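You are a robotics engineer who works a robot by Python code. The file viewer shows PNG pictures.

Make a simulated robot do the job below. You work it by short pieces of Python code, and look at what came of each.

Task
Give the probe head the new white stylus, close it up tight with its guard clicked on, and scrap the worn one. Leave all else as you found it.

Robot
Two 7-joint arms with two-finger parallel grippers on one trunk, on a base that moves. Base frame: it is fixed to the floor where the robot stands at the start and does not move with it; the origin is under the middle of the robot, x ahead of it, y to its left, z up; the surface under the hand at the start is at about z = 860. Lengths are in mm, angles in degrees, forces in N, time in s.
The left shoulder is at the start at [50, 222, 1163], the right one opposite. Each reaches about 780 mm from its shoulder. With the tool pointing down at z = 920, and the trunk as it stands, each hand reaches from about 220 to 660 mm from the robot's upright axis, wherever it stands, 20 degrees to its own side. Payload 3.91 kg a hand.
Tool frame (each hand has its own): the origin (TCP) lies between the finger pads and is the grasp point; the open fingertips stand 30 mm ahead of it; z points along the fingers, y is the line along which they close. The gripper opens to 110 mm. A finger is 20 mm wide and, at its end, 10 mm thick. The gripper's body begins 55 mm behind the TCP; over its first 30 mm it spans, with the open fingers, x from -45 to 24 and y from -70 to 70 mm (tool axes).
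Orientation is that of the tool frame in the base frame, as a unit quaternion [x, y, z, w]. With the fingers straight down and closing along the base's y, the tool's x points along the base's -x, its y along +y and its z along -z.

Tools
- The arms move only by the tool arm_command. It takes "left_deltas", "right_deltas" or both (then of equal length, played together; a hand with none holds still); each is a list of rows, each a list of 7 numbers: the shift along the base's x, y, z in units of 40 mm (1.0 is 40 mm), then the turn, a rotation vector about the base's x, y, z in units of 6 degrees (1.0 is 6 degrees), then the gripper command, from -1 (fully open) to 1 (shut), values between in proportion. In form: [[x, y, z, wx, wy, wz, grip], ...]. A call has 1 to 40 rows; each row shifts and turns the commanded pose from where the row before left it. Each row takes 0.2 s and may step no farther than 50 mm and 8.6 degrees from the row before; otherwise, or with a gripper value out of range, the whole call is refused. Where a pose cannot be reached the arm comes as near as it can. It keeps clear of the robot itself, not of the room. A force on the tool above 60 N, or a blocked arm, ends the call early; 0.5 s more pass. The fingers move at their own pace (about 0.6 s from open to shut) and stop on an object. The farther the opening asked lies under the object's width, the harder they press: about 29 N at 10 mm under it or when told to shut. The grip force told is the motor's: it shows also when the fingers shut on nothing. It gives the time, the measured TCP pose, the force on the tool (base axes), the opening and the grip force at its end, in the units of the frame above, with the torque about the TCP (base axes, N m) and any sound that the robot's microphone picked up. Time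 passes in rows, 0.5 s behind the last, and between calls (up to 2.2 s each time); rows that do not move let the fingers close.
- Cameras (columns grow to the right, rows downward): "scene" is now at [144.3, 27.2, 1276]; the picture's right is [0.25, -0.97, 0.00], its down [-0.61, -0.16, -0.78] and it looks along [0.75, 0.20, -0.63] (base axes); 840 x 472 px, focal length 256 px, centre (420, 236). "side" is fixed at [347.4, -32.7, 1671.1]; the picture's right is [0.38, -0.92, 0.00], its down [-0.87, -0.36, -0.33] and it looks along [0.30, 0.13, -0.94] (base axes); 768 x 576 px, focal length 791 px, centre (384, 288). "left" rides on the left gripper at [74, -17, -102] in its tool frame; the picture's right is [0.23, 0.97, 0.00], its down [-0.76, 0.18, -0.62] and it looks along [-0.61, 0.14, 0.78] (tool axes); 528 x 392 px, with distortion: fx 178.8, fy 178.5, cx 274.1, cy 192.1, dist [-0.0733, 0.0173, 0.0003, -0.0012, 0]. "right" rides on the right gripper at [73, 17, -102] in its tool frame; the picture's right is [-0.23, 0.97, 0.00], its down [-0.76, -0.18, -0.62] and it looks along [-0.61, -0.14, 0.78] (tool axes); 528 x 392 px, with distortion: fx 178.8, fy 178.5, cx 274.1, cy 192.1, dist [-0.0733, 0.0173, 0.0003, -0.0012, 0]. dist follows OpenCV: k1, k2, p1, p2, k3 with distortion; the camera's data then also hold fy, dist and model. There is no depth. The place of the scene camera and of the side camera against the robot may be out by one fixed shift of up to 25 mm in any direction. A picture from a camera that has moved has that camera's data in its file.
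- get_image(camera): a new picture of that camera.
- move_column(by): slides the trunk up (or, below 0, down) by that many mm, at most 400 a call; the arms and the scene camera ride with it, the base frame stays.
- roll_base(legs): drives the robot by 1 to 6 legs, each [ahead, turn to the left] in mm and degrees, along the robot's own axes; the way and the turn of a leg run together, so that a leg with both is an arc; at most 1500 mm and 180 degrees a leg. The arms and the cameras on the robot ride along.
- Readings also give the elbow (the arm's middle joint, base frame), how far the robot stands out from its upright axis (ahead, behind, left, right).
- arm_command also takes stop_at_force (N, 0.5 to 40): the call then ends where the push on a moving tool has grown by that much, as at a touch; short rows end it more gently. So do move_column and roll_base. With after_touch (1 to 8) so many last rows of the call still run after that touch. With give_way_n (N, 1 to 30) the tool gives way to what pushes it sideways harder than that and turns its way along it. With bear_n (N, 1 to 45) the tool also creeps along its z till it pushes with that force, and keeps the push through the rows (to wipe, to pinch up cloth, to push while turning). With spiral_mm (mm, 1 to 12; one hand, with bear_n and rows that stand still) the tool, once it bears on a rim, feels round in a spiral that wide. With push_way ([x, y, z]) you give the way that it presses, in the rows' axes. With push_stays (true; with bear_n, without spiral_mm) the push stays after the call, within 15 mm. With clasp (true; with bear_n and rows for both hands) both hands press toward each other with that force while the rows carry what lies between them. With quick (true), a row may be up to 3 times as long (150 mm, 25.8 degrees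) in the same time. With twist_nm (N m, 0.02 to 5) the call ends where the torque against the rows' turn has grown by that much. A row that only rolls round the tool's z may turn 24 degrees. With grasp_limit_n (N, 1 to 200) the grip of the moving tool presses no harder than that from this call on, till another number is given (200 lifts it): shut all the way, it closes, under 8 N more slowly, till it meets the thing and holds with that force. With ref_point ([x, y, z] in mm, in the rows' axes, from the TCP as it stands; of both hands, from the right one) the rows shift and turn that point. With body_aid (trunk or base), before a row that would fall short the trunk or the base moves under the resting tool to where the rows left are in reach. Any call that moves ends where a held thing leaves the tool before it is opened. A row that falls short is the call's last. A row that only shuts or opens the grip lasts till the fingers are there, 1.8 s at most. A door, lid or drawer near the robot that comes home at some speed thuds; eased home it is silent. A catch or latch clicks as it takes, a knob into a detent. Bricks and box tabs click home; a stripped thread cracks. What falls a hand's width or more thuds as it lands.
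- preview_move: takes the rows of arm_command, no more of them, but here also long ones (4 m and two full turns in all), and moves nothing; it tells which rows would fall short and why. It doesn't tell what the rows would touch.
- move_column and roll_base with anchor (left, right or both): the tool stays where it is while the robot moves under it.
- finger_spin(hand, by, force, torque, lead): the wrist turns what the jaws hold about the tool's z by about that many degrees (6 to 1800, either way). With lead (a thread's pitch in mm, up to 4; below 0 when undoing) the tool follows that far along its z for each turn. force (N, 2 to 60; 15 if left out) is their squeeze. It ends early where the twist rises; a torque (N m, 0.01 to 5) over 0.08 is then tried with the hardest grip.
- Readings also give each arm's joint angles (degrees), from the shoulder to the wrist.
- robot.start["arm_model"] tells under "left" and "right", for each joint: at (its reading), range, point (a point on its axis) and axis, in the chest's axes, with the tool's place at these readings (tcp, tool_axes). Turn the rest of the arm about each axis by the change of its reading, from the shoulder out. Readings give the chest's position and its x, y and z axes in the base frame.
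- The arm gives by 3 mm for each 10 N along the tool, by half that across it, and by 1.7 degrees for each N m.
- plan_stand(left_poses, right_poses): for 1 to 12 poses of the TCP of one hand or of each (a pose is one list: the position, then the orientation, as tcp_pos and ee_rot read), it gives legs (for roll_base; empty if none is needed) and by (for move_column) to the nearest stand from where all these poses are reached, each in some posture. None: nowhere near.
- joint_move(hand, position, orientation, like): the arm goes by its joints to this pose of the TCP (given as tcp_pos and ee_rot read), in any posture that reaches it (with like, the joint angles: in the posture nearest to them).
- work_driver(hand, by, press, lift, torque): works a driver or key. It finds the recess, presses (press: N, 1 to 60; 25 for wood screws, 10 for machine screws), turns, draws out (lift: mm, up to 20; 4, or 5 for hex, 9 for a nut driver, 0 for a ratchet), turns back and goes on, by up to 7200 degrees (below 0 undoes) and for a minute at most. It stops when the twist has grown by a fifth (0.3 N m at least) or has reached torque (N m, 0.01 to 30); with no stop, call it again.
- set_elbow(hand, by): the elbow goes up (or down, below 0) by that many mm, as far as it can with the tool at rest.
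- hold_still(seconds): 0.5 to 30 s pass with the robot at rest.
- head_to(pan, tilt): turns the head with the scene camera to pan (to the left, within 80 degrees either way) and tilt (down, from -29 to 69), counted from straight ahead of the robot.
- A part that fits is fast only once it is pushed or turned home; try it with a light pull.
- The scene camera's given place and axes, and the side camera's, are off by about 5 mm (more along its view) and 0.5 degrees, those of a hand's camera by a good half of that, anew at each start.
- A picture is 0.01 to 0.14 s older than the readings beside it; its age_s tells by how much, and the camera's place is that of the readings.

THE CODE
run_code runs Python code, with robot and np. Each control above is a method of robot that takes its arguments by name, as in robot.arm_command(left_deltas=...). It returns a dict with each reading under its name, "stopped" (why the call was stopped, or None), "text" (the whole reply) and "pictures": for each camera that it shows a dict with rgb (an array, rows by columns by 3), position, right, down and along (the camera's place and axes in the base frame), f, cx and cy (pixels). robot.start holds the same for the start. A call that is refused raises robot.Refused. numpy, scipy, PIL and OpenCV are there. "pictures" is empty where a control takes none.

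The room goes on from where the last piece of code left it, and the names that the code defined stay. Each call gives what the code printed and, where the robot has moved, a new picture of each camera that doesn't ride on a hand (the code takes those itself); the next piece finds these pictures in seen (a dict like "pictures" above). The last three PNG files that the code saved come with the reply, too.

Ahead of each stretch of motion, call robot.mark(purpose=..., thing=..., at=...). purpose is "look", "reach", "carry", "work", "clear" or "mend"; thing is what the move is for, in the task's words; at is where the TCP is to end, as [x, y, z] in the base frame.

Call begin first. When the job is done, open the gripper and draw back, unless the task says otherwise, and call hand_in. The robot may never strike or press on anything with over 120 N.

Request:
begin()

```text
The code runs in /workdir/runs/start0.
t: 0.0
left_tcp_pos: [331.7, 228.9, 1086.1]
left_ee_rot: [0.0, 1.0, -0.001, 0.001]
left_wrist_force: [0.4, -0.3, -0.3]
left_moment: [0.01, -0.01, 0.0]
left_width: 110.2
left_grip_force: 0.0
left_joint angles: [-23.5, 130.8, 36.6, 125.5, 124.3, -74.3, 51.9]
left_elbow: [147.5, 439.9, 1343.5]
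right_tcp_pos: [387.1, -115.0, 1077.5]
right_ee_rot: [0.001, 1.0, 0.001, 0.001]
right_wrist_force: [0.0, 0.9, 0.9]
right_moment: [0.04, 0.02, -0.01]
right_width: 110.0
right_grip_force: 0.0
right_joint angles: [100.4, 36.4, -81.8, 109.9, -77.1, 100.4, -104.5]
right_elbow: [296.5, -383.9, 1211.0]
trunk travel left (down, up): [-405.0, 78.0]
robot x, y, heading: [4.0, 0.0, -0.1]
stands out: [432.0, 293.0, 512.0, 444.0]
chest position: [1.2, 0.4, 1163.0]
chest axes: [[1.0, 0.0, 0.0], [0.0, 1.0, 0.0], [0.0, 0.0, 1.0]]
head pan, tilt: [14.6, 39.2]
at 0 s; pictures: scene, side
```

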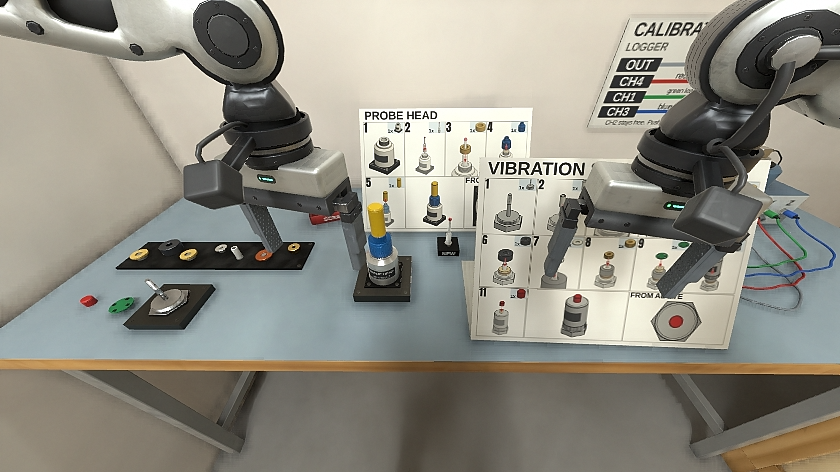

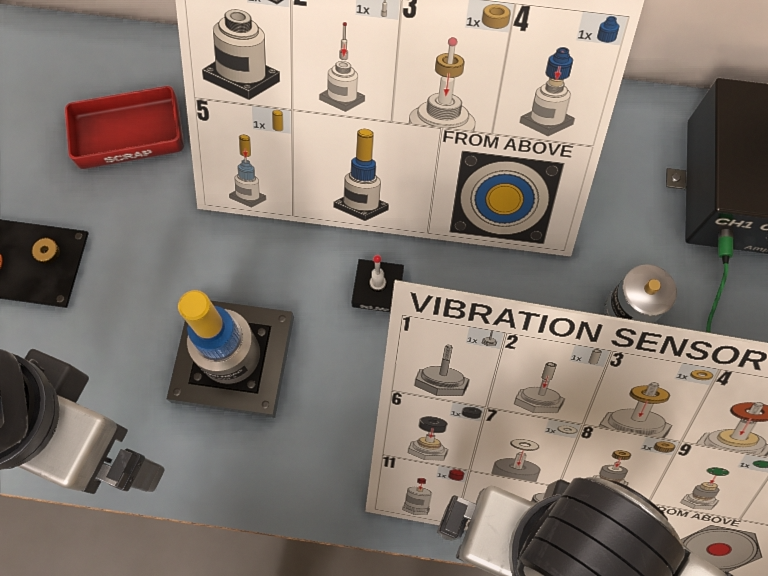

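```python
from PIL import Image
import cv2, json
print(robot.start.keys())
P={}
for c in ['scene','side','left','right']:
    r=robot.get_image(camera=c)
    p=r['pictures'][c]; P[c]=p
    print(c,{k:v for k,v in p.items() if k!='rgb'})
    Image.fromarray(p['rgb']).save(f'{c}0.png')
def crop(p,box,s,name):
    im=Image.fromarray(p['rgb'] if isinstance(p,dict) else p).crop(box)
    im=im.resize((int(im.width*s),int(im.height*s)),Image.LANCZOS); im.save(name)
crop(P['side'],(170,0,650,270),3,'a.png')
crop(P['scene'],(340,95,550,315),5,'b.png')
crop(P['left'],(0,0,528,392),2,'c.png')
print(robot.start['arm_model'])
```

```text
dict_keys(['stopped', 'text', 't', 'left_tcp_pos', 'left_ee_rot', 'left_wrist_force', 'left_moment', 'left_width', 'left_grip_force', 'left_joint angles', 'left_elbow', 'right_tcp_pos', 'right_ee_rot', 'right_wrist_force', 'right_moment', 'right_width', 'right_grip_force', 'right_joint angles', 'right_elbow', 'trunk travel left (down, up)', 'robot x, y, heading', 'stands out', 'chest position', 'chest axes', 'head pan, tilt', 'pictures', 'arm_model'])
scene {'position': array([ 144.3,   27.2, 1276. ]), 'right': array([ 0.2527, -0.9675,  0.    ]), 'down': array([-0.611 , -0.1596, -0.7754]), 'along': array([ 0.7502,  0.1959, -0.6315]), 'f': 256.3, 'cx': 420.0, 'cy': 236.0, 'age_s': 0.111}
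side {'position': array([ 347.4,  -32.7, 1671.1]), 'right': array([ 0.3829, -0.9238,  0.    ]), 'down': array([-0.8726, -0.3617, -0.3283]), 'along': array([ 0.3033,  0.1257, -0.9446]), 'f': 791.3, 'cx': 384.0, 'cy': 288.0, 'age_s': 0.12}
left {'position': array([ 257.4,  210.2, 1187.9]), 'right': array([-2.264e-01,  9.740e-01,  9.000e-04]), 'down': array([0.7622, 0.1766, 0.6229]), 'along': array([ 0.6066,  0.1417, -0.7823]), 'f': 178.8, 'cx': 274.1, 'cy': 192.1, 'fy': 178.5, 'dist': array([-0.0733,  0.0173,  0.0003, -0.0012,  0.    ]), 'model': 'radial', 'age_s': 0.124}
right {'position': array([ 313.6,  -97.1, 1182.2]), 'right': array([0.2298, 0.9733, 0.0018]), 'down': array([ 0.7603, -0.1807,  0.624 ]), 'along': array([ 0.6076, -0.142 , -0.7815]), 'f': 178.8, 'cx': 274.1, 'cy': 192.1, 'fy': 178.5, 'dist': array([-0.0733,  0.0173,  0.0003, -0.0012,  0.    ]), 'model': 'radial', 'age_s': 0.109}
{'left': {'at': [-23.47, 130.82, 36.62, 125.49, 124.33, -74.25, 51.85], 'range': [[-66.0, 170.0], [-23.0, 147.0], [-147.0, 147.0], [2.0, 144.0], [-164.0, 164.0], [-115.0, 115.0], [-172.0, 172.0]], 'point': [[50.0, 157.8, 0.0], [50.0, 222.2, 0.0], [73.2, 289.8, 53.5], [145.8, 439.7, 180.3], [215.5, 377.7, 166.2], [331.9, 229.5, 113.1], [331.9, 229.5, 58.1]], 'axis': [[0.0, -1.0, 0.0], [0.9173, 0.0, -0.3983], [-0.2603, -0.7568, -0.5996], [0.3052, 0.5246, -0.7947], [-0.5946, 0.7568, 0.2712], [-0.7864, -0.6178, -0.0001], [-0.0002, 0.0, 1.0]], 'slides': [False, False, False, False, False, False, False], 'tcp': [332.0, 229.5, -76.9], 'tool_axes': [[-1.0, -0.0001, -0.0002], [-0.0001, 1.0, 0.0], [0.0002, 0.0, -1.0]]}, 'right': {'at': [100.38, 36.41, -81.8, 109.94, -77.09, 100.36, -104.53], 'range': [[-66.0, 170.0], [-23.0, 147.0], [-147.0, 147.0], [2.0, 144.0], [-164.0, 164.0], [-115.0, 115.0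], [-172.0, 172.0]], 'point': [[50.0, -157.8, 0.0], [50.0, -222.2, 0.0], [120.7, -275.2, 12.9], [296.6, -382.9, 48.1], [338.2, -301.0, 69.2], [387.0, -114.7, 104.9], [387.1, -114.6, 49.9]], 'axis': [[0.0, -1.0, 0.0], [0.1801, 0.0, -0.9836], [0.7916, -0.5935, 0.145], [-0.2616, -0.1148, 0.9583], [0.249, 0.9513, 0.1819], [-0.9674, 0.2533, -0.0006], [0.0011, 0.0018, -1.0]], 'slides': [False, False, False, False, False, False, False], 'tcp': [387.2, -114.4, -85.1], 'tool_axes': [[-1.0, 0.0026, -0.0011], [0.0026, 1.0, 0.0018], [0.0011, 0.0018, -1.0]]}}
at 0 s; pictures: a.png, b.png, c.png
```

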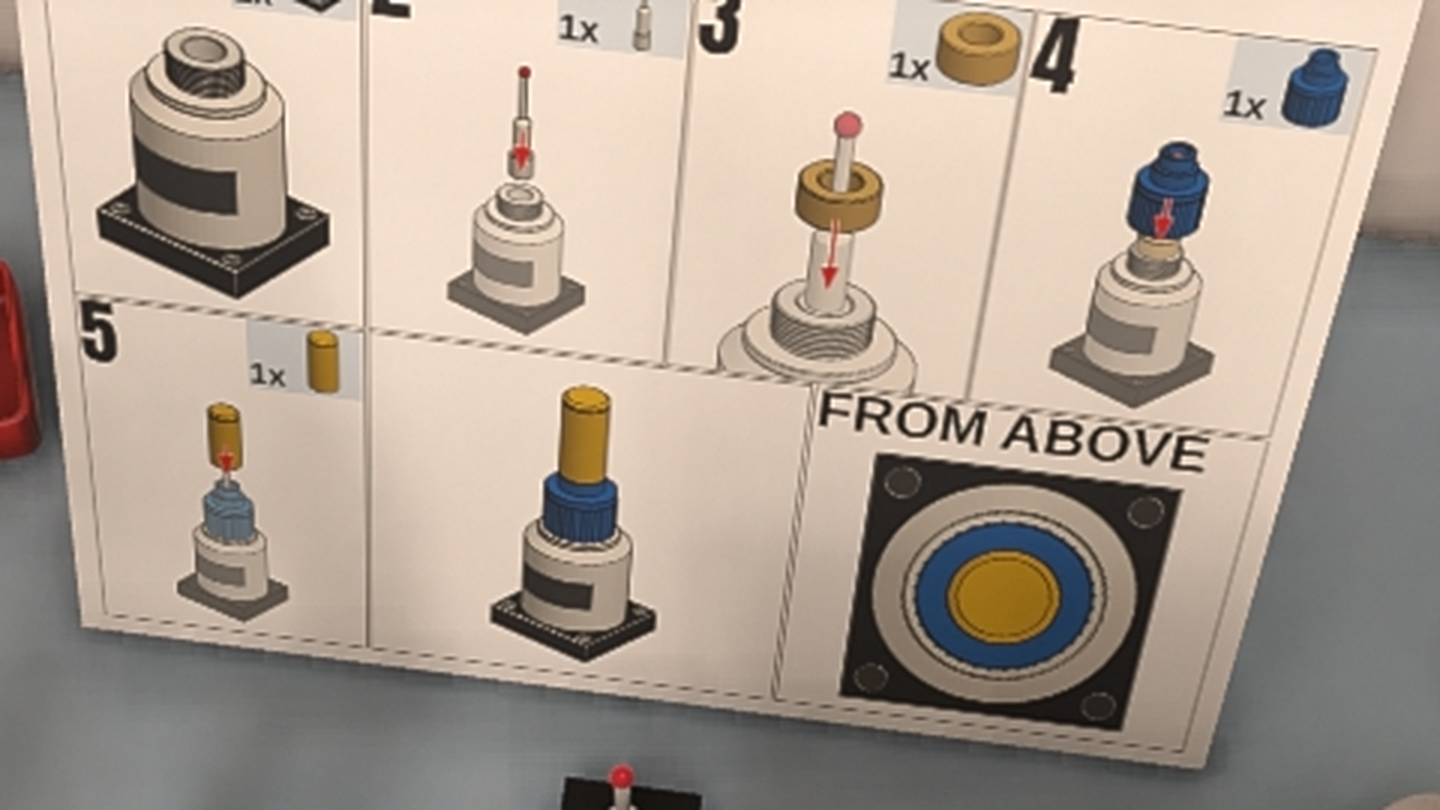

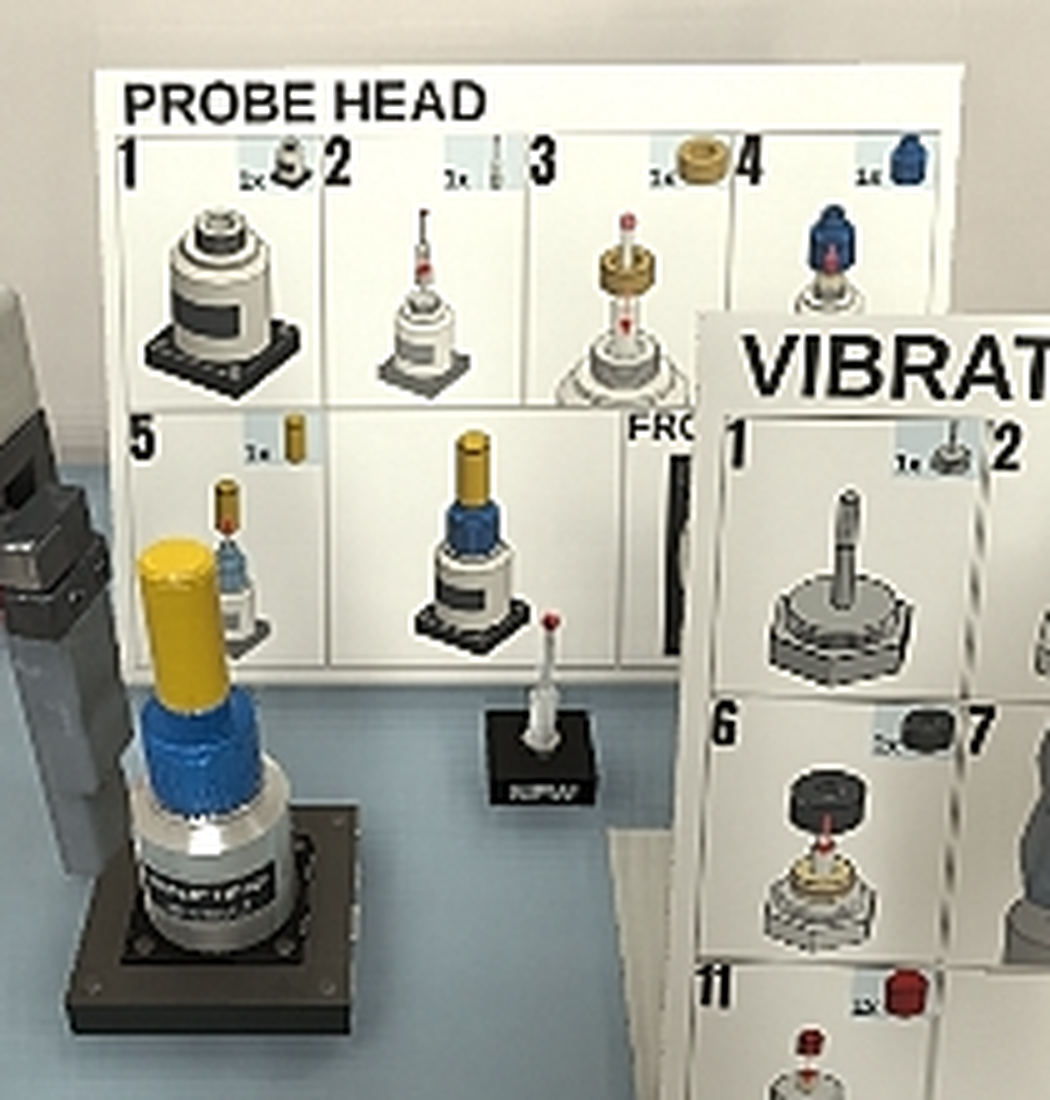

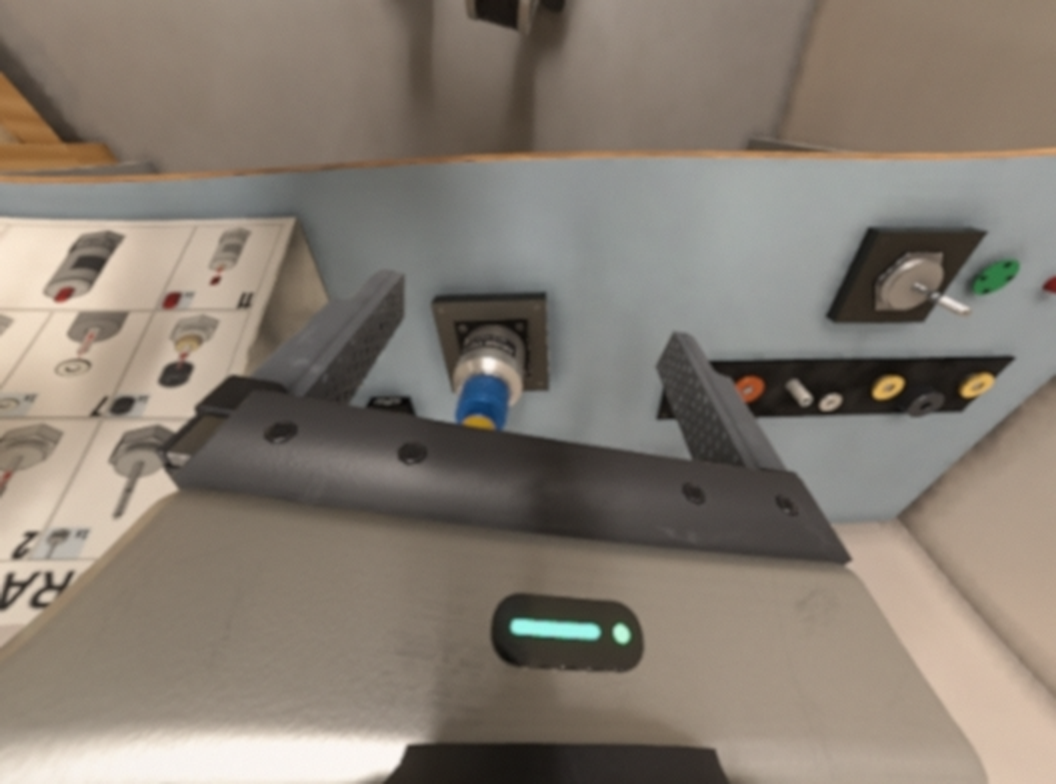

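```python
crop(P['side'],(150,270,310,430),7,'a.png')
crop(P['scene'],(340,190,480,315),8,'b.png')
crop(P['side'],(335,240,425,325),10,'c.png')
```

```text
at 0 s; pictures: a.png, b.png, c.png
```

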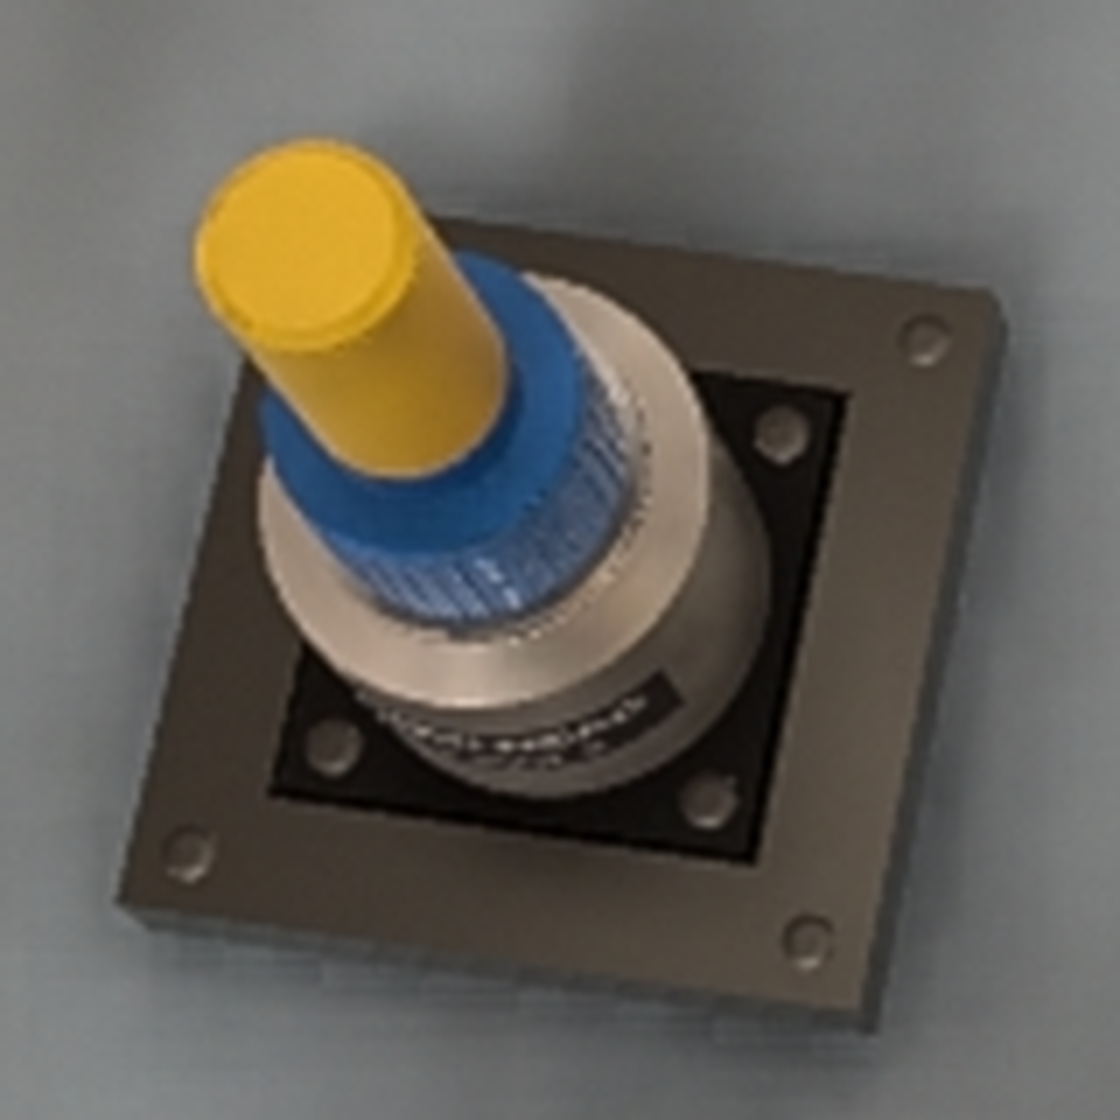

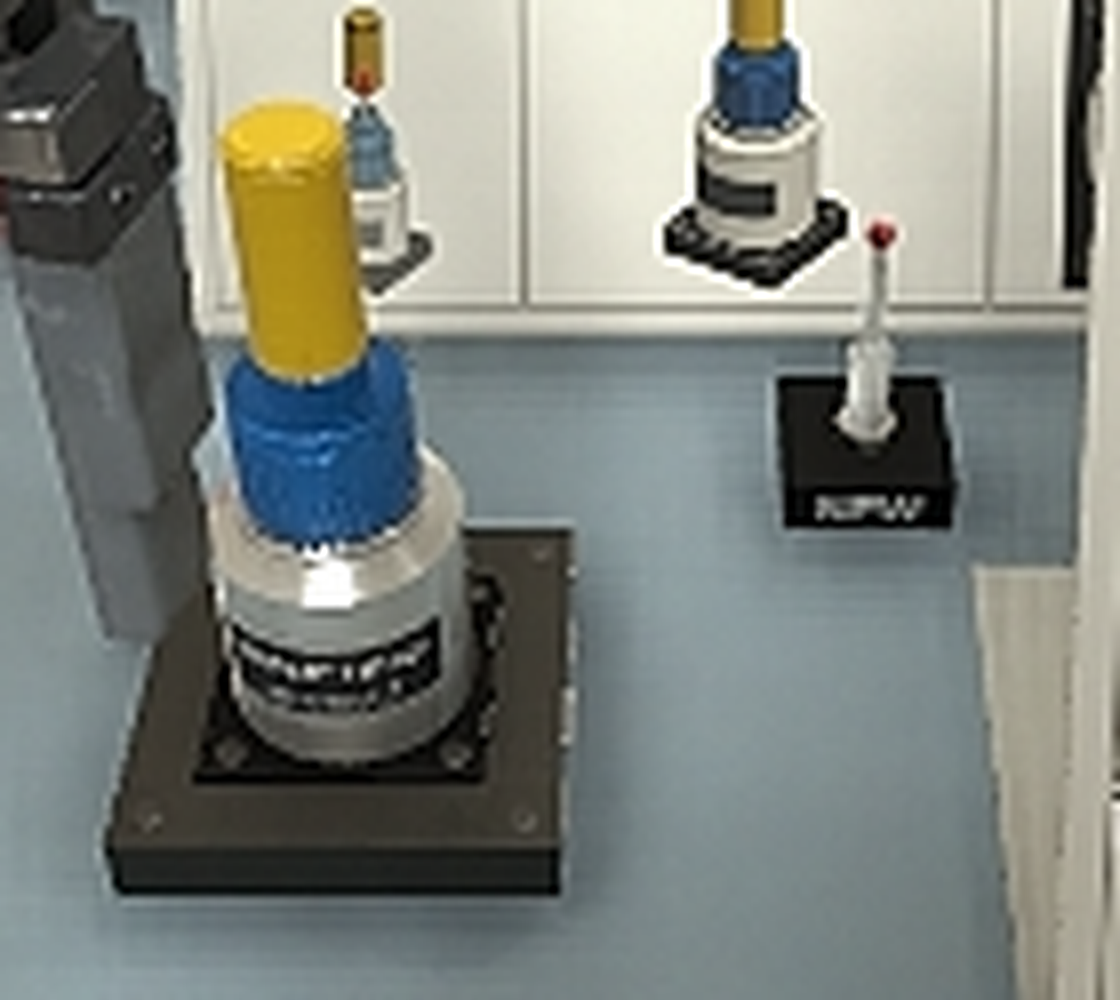

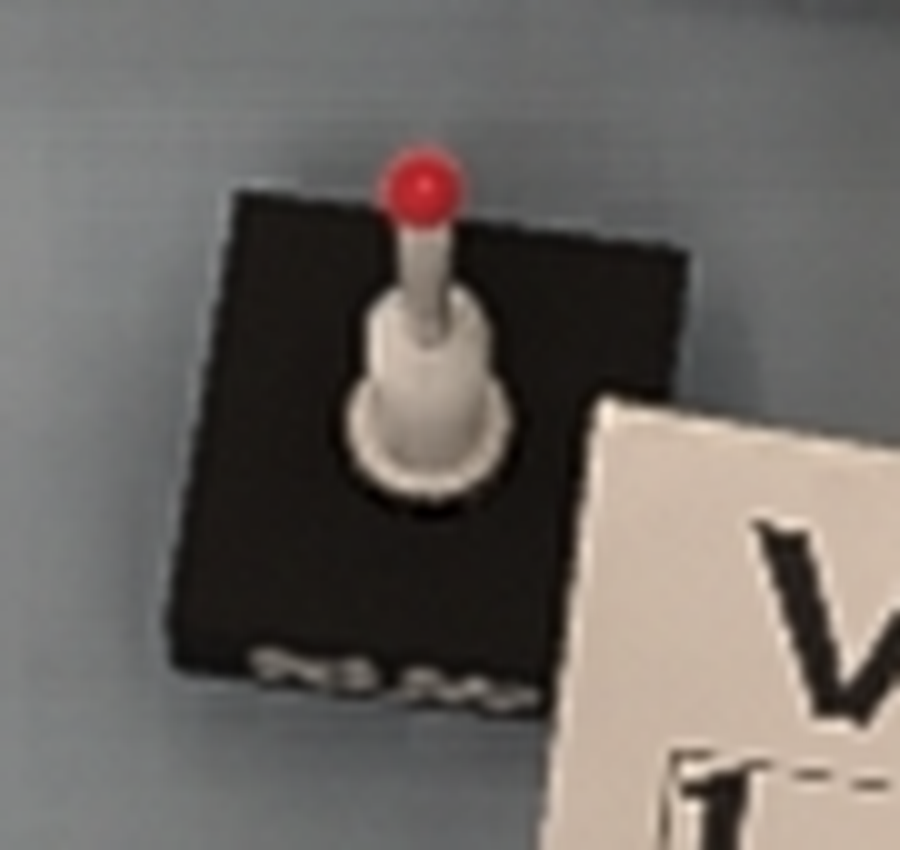

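View /workdir/runs/start0/right0.png

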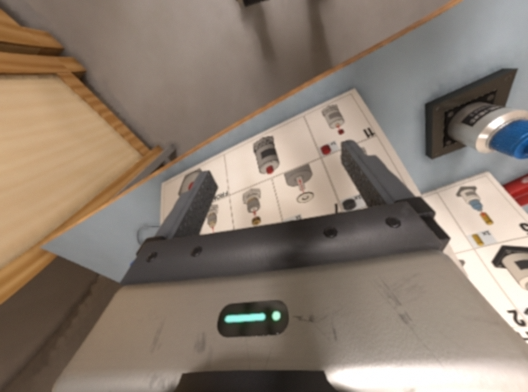

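```python
def avg(c,n=6):
    ims=[]
    for i in range(n):
        p=robot.get_image(camera=c)['pictures'][c]; ims.append(p['rgb'].astype(float))
    p=dict(p); p['rgb']=np.mean(ims,0).round().astype(np.uint8); return p
for c in P: P[c]=avg(c)
crop(P['left'],(170,130,290,225),10,'a.png')
crop(P['right'],(410,55,528,175),9,'b.png')
crop(P['scene'],(60,200,340,340),5,'c.png')
```

```text
at 0 s; pictures: a.png, b.png, c.png
```

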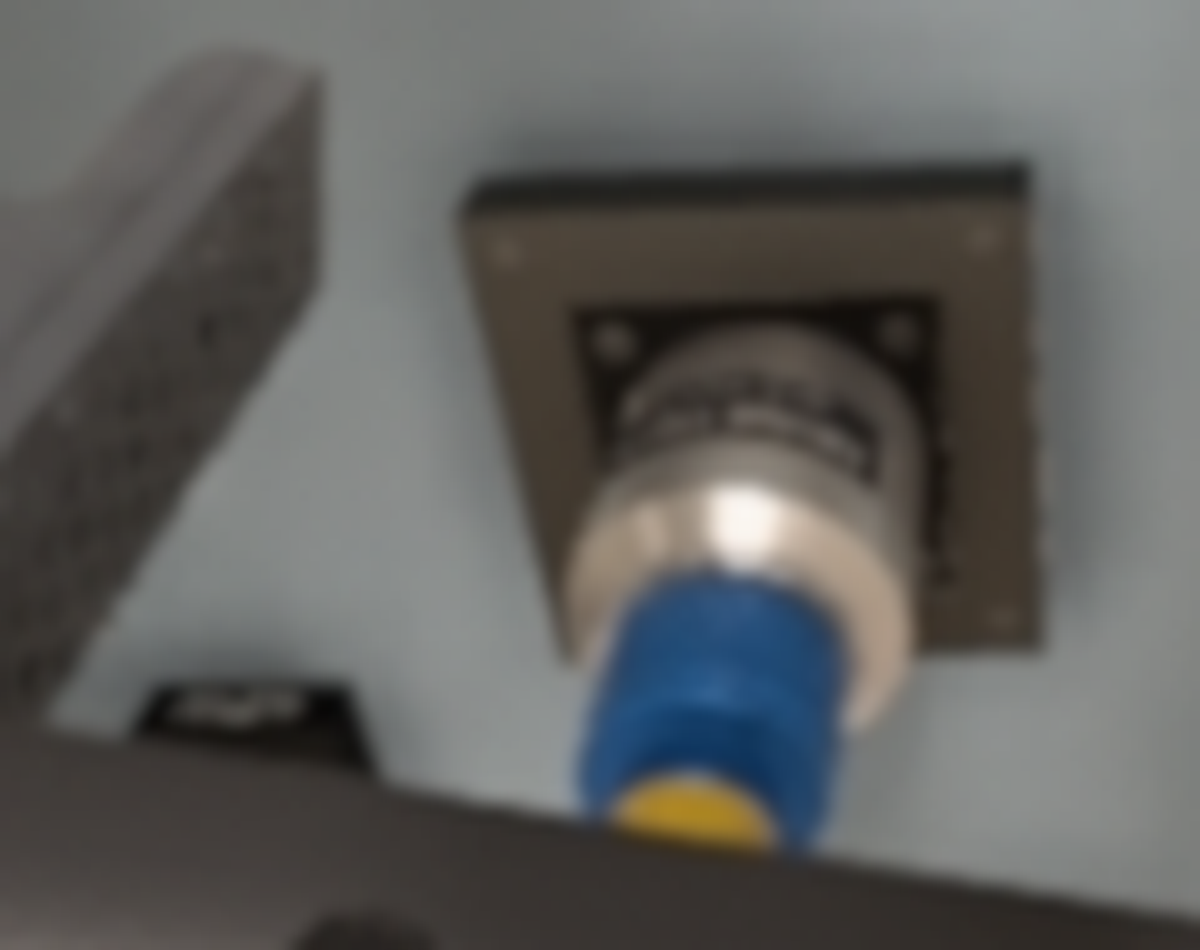

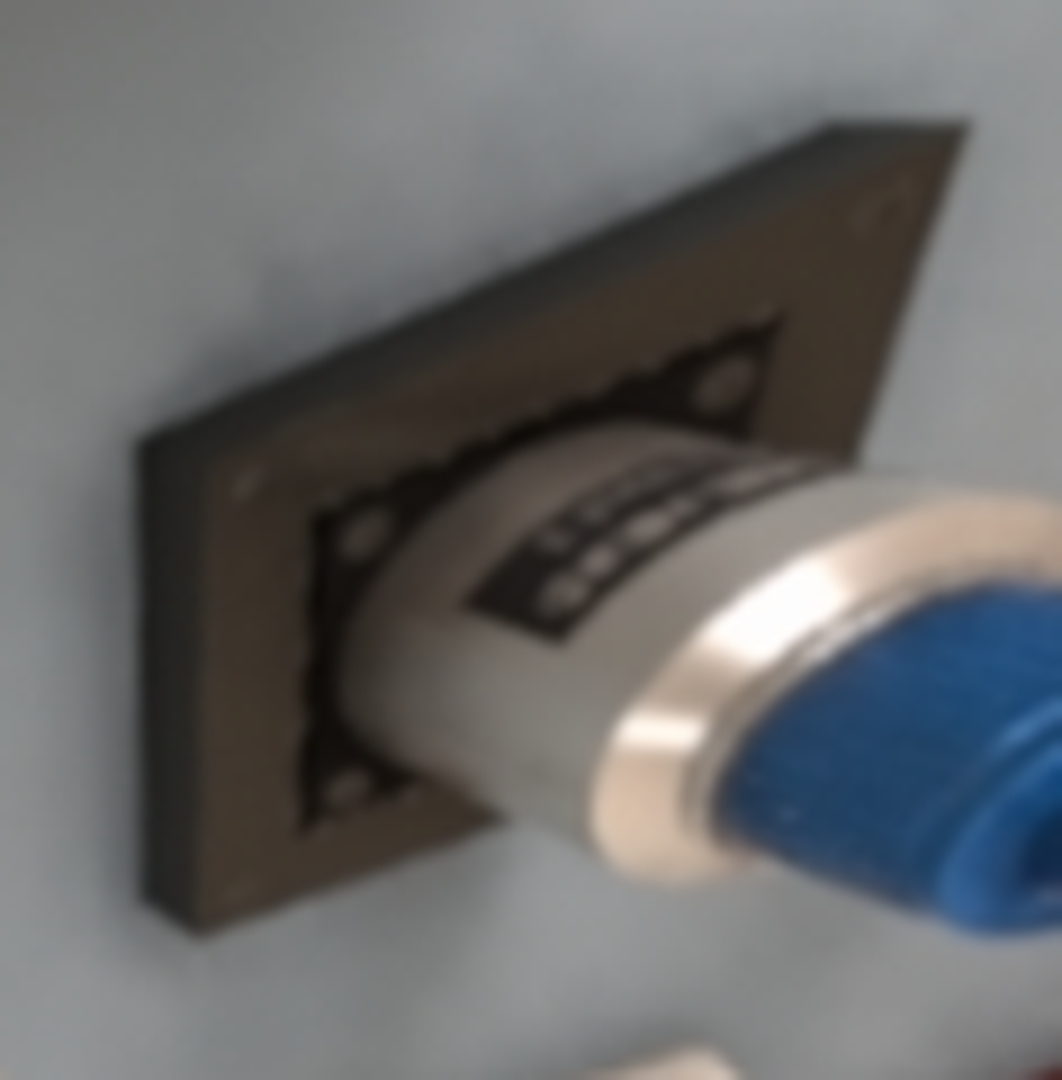

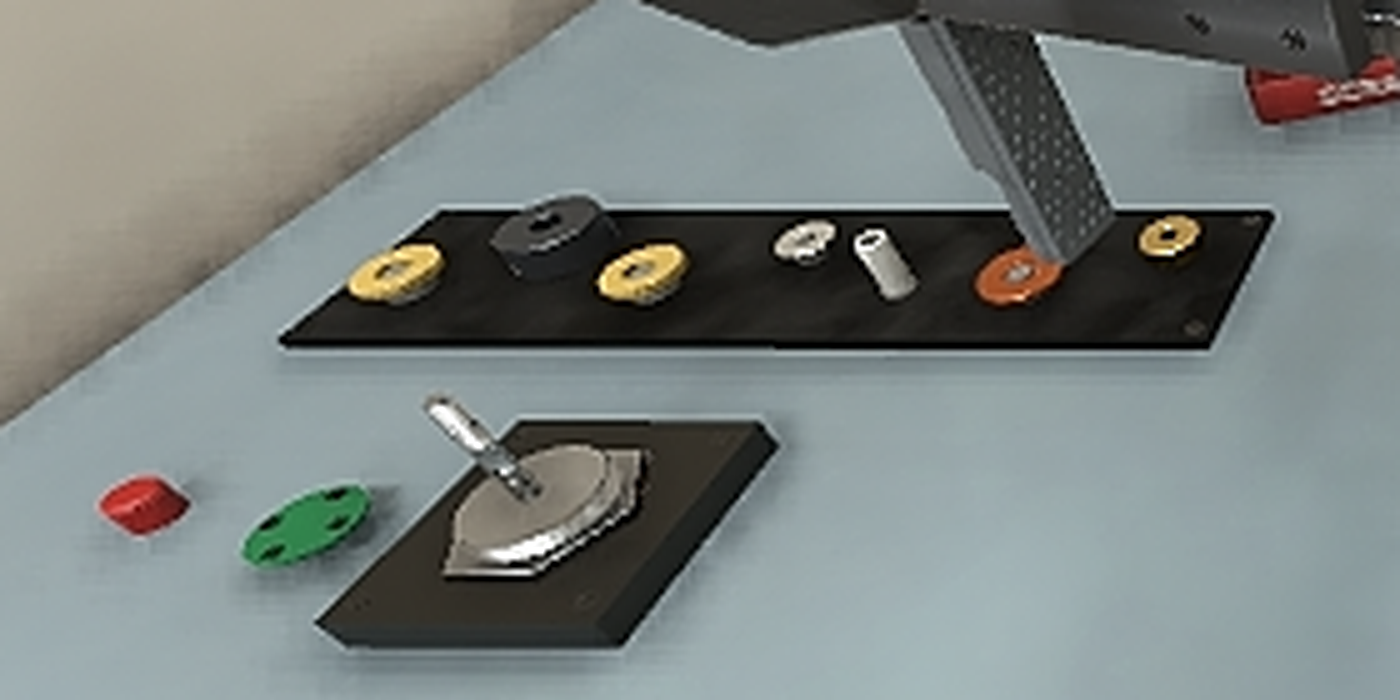

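```python
from scipy.optimize import least_squares
from scipy.spatial.transform import Rotation as Rot
def Rm(p): 
    R=np.array([p['right'],p['down'],p['along']]); u,s,v=np.linalg.svd(R); return u@v
def proj(p,X):
    X=np.atleast_2d(X).astype(float); c=(X-p['position'])@Rm(p).T
    x=c[:,0]/c[:,2]; y=c[:,1]/c[:,2]
    if 'dist' in p:
        k1,k2,p1,p2,k3=p['dist']; r2=x*x+y*y; k=1+k1*r2+k2*r2**2+k3*r2**3
        x,y=x*k+2*p1*x*y+p2*(r2+2*x*x), y*k+p1*(r2+2*y*y)+2*p2*x*y
    return np.c_[p['cx']+p['f']*x,p['cy']+p.get('fy',p['f'])*y].squeeze()
def ray(p,uv):
    x=(uv[0]-p['cx'])/p['f']; y=(uv[1]-p['cy'])/p.get('fy',p['f'])
    if 'dist' in p:
        k1,k2,p1,p2,k3=p['dist']; x0,y0=x,y
        for i in range(50):
            r2=x*x+y*y;k=1+k1*r2+k2*r2**2+k3*r2**3
            x,y=(x0-2*p1*x*y-p2*(r2+2*x*x))/k,(y0-p1*(r2+2*y*y)-2*p2*x*y)/k
    d=Rm(p).T@np.array([x,y,1]); return d/np.linalg.norm(d)
def onz(p,uv,z):
    d=ray(p,uv); return p['position']+d*(z-p['position'][2])/d[2]
def tri(obs):
    A=np.zeros((3,3));b=np.zeros(3)
    for p,uv in obs:
        d=ray(p,uv);M=np.eye(3)-np.outer(d,d);A+=M;b+=M@p['position']
    X=np.linalg.solve(A,b)
    return X,[np.round(proj(p,X)-uv,2) for p,uv in obs]
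np.set_printoptions(precision=2,suppress=True)
def C(x0,y0,s,d): return {k:np.array([x0+v[0]/s,y0+v[1]/s]) for k,v in d.items()}
O={'side':C(150,270,7,dict(NL=(118,903),NR=(862,1010),FR=(997,291),NRb=(878,1033),sNL=(188,853),sNR=(808,940),sFR=(926,339),iNL=(333,746),iNR=(709,800),iFR=(782,432),top=(302,238))),
'scene':C(340,190,8,dict(NL=(105,848),NR=(560,848),FR=(572,530),NLb=(117,893),NRb=(560,893),sNL=(149,820),sNR=(525,820),sFR=(541,552),iNL=(231,751),iNR=(457,752),top=(284,133),ball=(881,234),bNLb=(785,527),bNRb=(950,527),bFL=(777,378),bFR=(940,378))),
'left':C(170,130,10,dict(NR=(460,212),NL=(1030,195),FL=(1045,650),FR=(565,662),NRb=(478,178),NLb=(1028,162),sNR=(506,250),sNL=(982,237),iNR=(613,340),iNL=(897,332),bNLb=(352,682),bNRb=(158,685))),
'right':C(410,55,9,dict(NR=(205,455),NL=(970,122),FR=(200,940),NRb=(137,443),NLb=(835,122),iNR=(365,532),iNL=(724,382),iFR=(348,790)))}
O['side'].update(C(335,240,10,dict(ball=(422,188),bNLb=(172,668),bFL=(236,192),bFR=(689,252))))
names=sorted({k for c in O for k in O[c]})
for n in names:
    s=n+': '
    for pair in [('side','scene'),('left','right')]:
        if all(n in O[c] for c in pair):
            X,e=tri([(P[c],O[c][n]) for c in pair]); s+=f'{pair} {X} {e}  '
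    print(s)
```

```text
FL: 
FR: ('side', 'scene') [540.47 150.67 880.33] [array([0.39, 0.13]), array([-0.19, -0.05])]  ('left', 'right') [531.3  165.16 885.96] [array([-0.13,  1.61]), array([-0.61, -1.76])]  
NL: ('side', 'scene') [408.24 228.78 879.41] [array([1.02, 0.16]), array([-0.54, -0.08])]  ('left', 'right') [399.58 241.19 885.49] [array([-0.15,  2.1 ]), array([ 0.01, -2.91])]  
NLb: ('left', 'right') [400.18 240.94 867.68] [array([-0.1 ,  1.56]), array([-0.04, -2.11])]  
NR: ('side', 'scene') [434.97 123.29 880.42] [array([0.52, 0.19]), array([-0.28, -0.08])]  ('left', 'right') [426.76 138.42 883.68] [array([-0.03,  1.84]), array([-0.42, -2.11])]  
NRb: ('side', 'scene') [434.7  123.38 863.22] [array([0.26, 0.1 ]), array([-0.14, -0.04])]  ('left', 'right') [428.02 137.7  867.06] [array([-0.03,  1.92]), array([-0.42, -2.19])]  
bFL: ('side', 'scene') [621.31 109.49 879.54] [array([0.71, 0.3 ]), array([-0.33, -0.09])]  
bFR: ('side', 'scene') [633.26  61.69 880.08] [array([0.92, 0.45]), array([-0.44, -0.13])]  
bNLb: ('side', 'scene') [573.76  96.89 864.04] [array([0.94, 0.41]), array([-0.45, -0.13])]  
bNRb: 
ball: ('side', 'scene') [604.11  80.02 950.38] [array([0.82, 0.37]), array([-0.39, -0.11])]  
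iFR: 
iNL: ('side', 'scene') [440.14 209.46 883.82] [array([0.79, 0.16]), array([-0.4 , -0.08])]  ('left', 'right') [431.58 222.41 887.97] [array([-0.11,  1.86]), array([-0.38, -2.29])]  
iNR: ('side', 'scene') [453.71 155.49 884.16] [array([0.88, 0.27]), array([-0.46, -0.11])]  ('left', 'right') [445.54 169.29 887.65] [array([-0.08,  1.79]), array([-0.47, -2.06])]  
sFR: ('side', 'scene') [529.52 156.79 880.77] [array([0.77, 0.26]), array([-0.37, -0.09])]  
sNL: ('side', 'scene') [418.67 222.62 879.2 ] [array([1.28, 0.22]), array([-0.67, -0.11])]  
sNR: ('side', 'scene') [441.25 134.4  879.84] [array([0.96, 0.33]), array([-0.51, -0.14])]  
top: ('side', 'scene') [ 474.79  190.89 1045.09] [array([1.13, 0.22]), array([-0.56, -0.13])]
at 0 s; pictures: none, as the robot has not moved
```

```python
S,Sc=P['side'],P['scene']
for n,a,b in [('vibTL',(395,280),(479.5,157.5)),('vibBL',(366,512),(471,340)),]:
    print(n,tri([(S,np.array(a)),(Sc,np.array(b))]))
for n,a in dict(probeBL=(197,208),probeBR=(572,256),stripNR=(67,306),stripFR=(88,231),edge1=(0,494),edge2=(400,553)).items(): print(n,onz(S,a,863))
for n,a in dict(t1=(66,101),t2=(174,86),t3=(183,141),t4=(72,160)).items(): print(n,onz(S,a,888))
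print('strip',[onz(Sc,(60+u/5,200+v/5),863) for u,v in [(1210,348),(280,346),(780,443),(622,647)]])
def circ(c,r,z,n=72):
    t=np.linspace(0,2*np.pi,n); return np.c_[c[0]+r*np.cos(t),c[1]+r*np.sin(t),np.full(n,z)]
def overlay(p,box,s,curves,name,col=(0,255,0)):
    im=Image.fromarray(p['rgb']).crop(box); im=np.array(im.resize((int(im.width*s),int(im.height*s)),Image.BICUBIC))
    for cv in curves:
        uv=(np.atleast_2d(proj(p,cv))-box[:2])*s
        if len(uv)==1: cv2.drawMarker(im,tuple(int(round(x)) for x in uv[0]),col,cv2.MARKER_CROSS,14,1)
        else: cv2.polylines(im,[np.round(uv*16).astype(np.int32)],False,col,1,cv2.LINE_AA,4)
    Image.fromarray(im).save(name)
c=(474.6,190.3)
cur=[circ(c,r,z) for r,z in [(13,1043),(13,990),(21,978),(21,950),(31,940),(31,882)]]
overlay(S,(150,270,310,430),7,cur,'a.png'); overlay(Sc,(350,195,420,305),10,cur,'b.png')
crop(S,(290,0,640,150),4.4,'c.png')
```

```text
vibTL (array([ 532.41,   35.14, 1122.48]), [array([0.09, 0.04]), array([-0.05, -0.01])])
vibBL (array([384.22,   1.15, 865.43]), [array([0.49, 0.35]), array([-0.33, -0.15])])
probeBL [614.3  304.75 863.  ]
probeBR [ 720.12 -101.38  863.  ]
stripNR [457.78 381.13 863.  ]
stripFR [543.   403.68 863.  ]
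edge1 [261.34 343.75 863.  ]
edge2 [361.81 -43.51 863.  ]
t1 [668.6  493.36 888.  ]
t2 [733.52 388.69 888.  ]
t3 [673.66 346.22 888.  ]
t4 [605.18 449.07 888.  ]
strip [array([456.25, 376.72, 863.  ]), array([353.82, 773.61, 863.  ]), array([365.62, 514.71, 863.  ]), array([277.71, 491.3 , 863.  ])]
at 0 s; pictures: a.png, b.png, c.png
```

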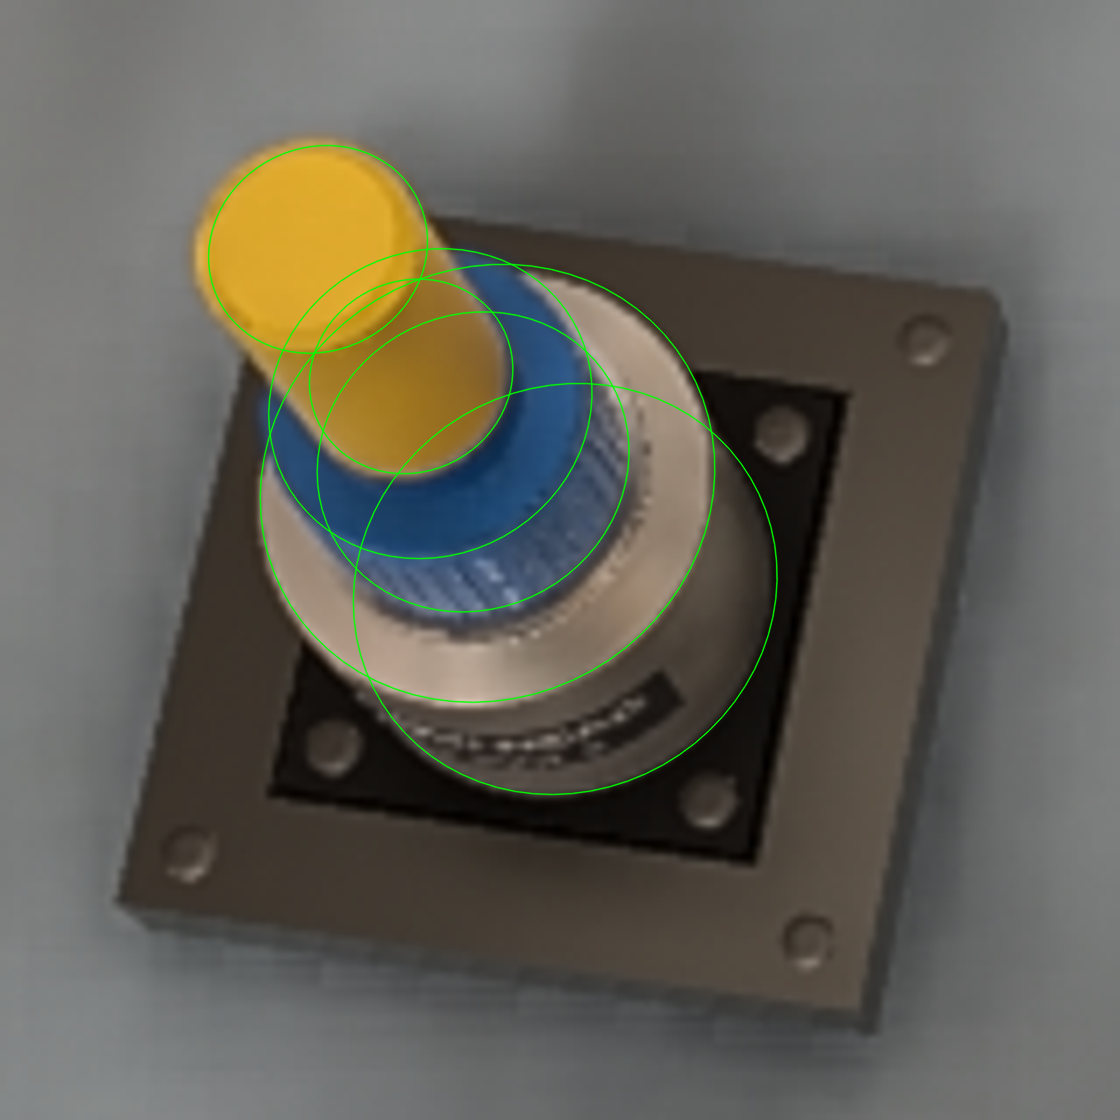

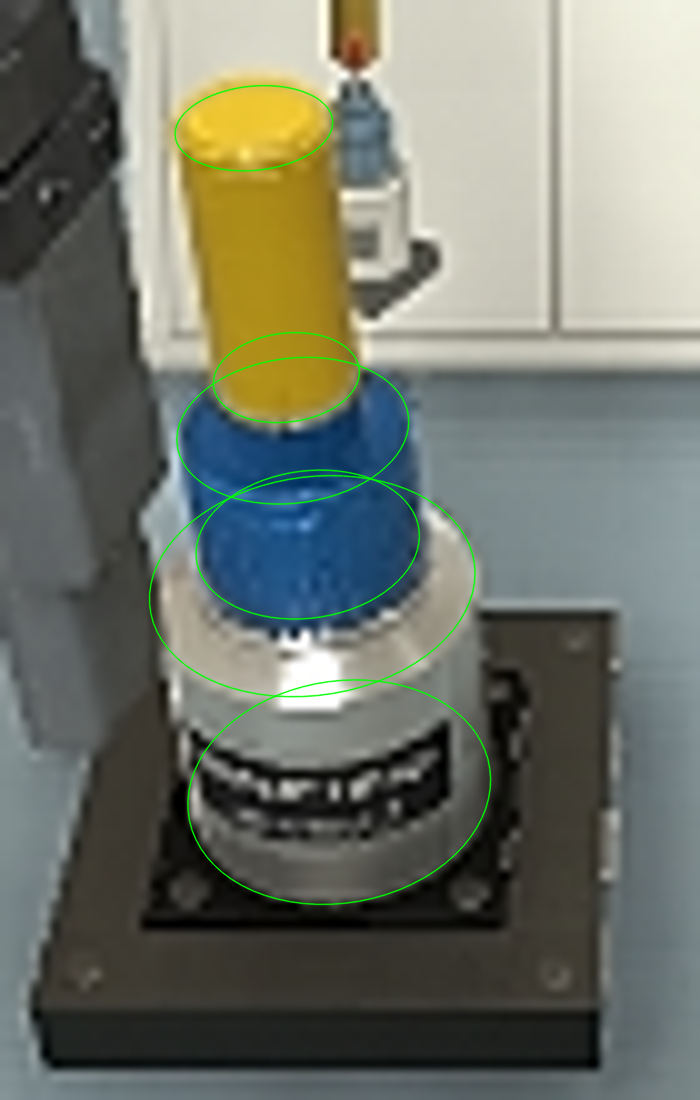

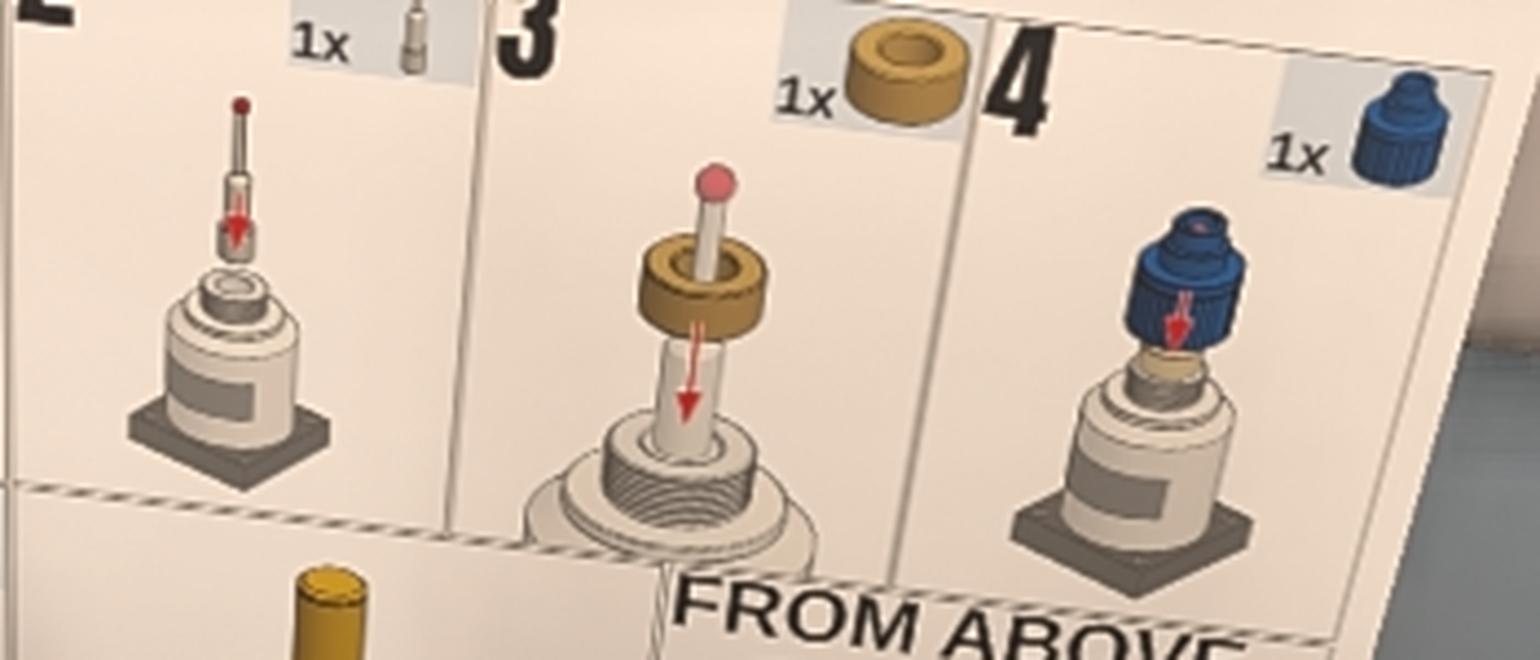

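```python
st=robot.start
def toolpts(r,pts,h='left'):
    return np.array(r[h+'_tcp_pos'])+Rot.from_quat(r[h+'_ee_rot']).apply(np.array(pts,float))
def fingers(r,h='left'):
    w=r[h+'_width']/2; out=[]
    for s in (-1,1):
        out.append(toolpts(r,[(10,s*w,-20),(10,s*w,30),(-10,s*w,30),(-10,s*w,-20)],h))
        out.append(toolpts(r,[(10,s*w,30),(10,s*(w+10),30),(-10,s*(w+10),30),(-10,s*w,30)],h))
    return out
SH=np.array([-8.5,14,4.])
def sh(p,d=None):
    q=dict(p); q['position']=p['position']+(SH if d is None else d); return q
overlay(P['left'],(130,120,400,250),5,fingers(st),'a.png')
overlay(sh(Sc),(220,170,720,340),3,fingers(st)+fingers(st,'right'),'b.png')
overlay(sh(S),(0,330,560,576),2.8,fingers(st)+fingers(st,'right'),'c.png')
def Q(psi,tilt=None):
    R=Rot.from_euler('z',psi,degrees=True)*Rot.from_quat([0,1,0,0])
    if tilt is not None: R=Rot.from_rotvec(tilt,degrees=True)*R
    return R
def prev(way,r):
    p=np.array(r['left_tcp_pos']);R=Rot.from_quat(r['left_ee_rot']);rows=[]
    for x,Rn in way:
        rows.append([*((np.array(x)-p)/40),*((Rn*R.inv()).as_rotvec(degrees=True)/6),0]);p=np.array(x,float);R=Rn
    return robot.preview_move(left_deltas=[[float(v) for v in r_] for r_ in rows])
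for psi in (15,-30,-60):
    print(psi,prev([((466,204,1100),Q(psi)),((466,204,985),Q(psi)),((380,330,1000),Q(psi)),((380,330,895),Q(psi)),((645,425,1000),Q(psi)),((645,425,930),Q(psi)),((560,200,1000),Q(psi)),((595,94,920),Q(psi))],st)['text'])
```

```text
15 left hand would fall short: row 5, 6, 7, 8 (row 5: joint 1, 2 at its end (1 is at the shoulder); short by 92.0 mm and 0.0 degrees; another posture of the arm reaches the last pose; with body_aid the robot looks for a place from which the rows are in reach)
-30 left hand would fall short: row 5, 6, 7, 8 (row 5: joint 1, 2 at its end (1 is at the shoulder); short by 90.0 mm and 0.0 degrees; another posture of the arm reaches the last pose; with body_aid the robot looks for a place from which the rows are in reach)
-60 left hand would fall short: row 5, 6, 7, 8 (row 5: joint 1, 2 at its end (1 is at the shoulder); short by 91.0 mm and 0.0 degrees; another posture of the arm reaches the last pose; with body_aid the robot looks for a place from which the rows are in reach)
at 0 s; pictures: scene, side, a.png, b.png, c.png
```

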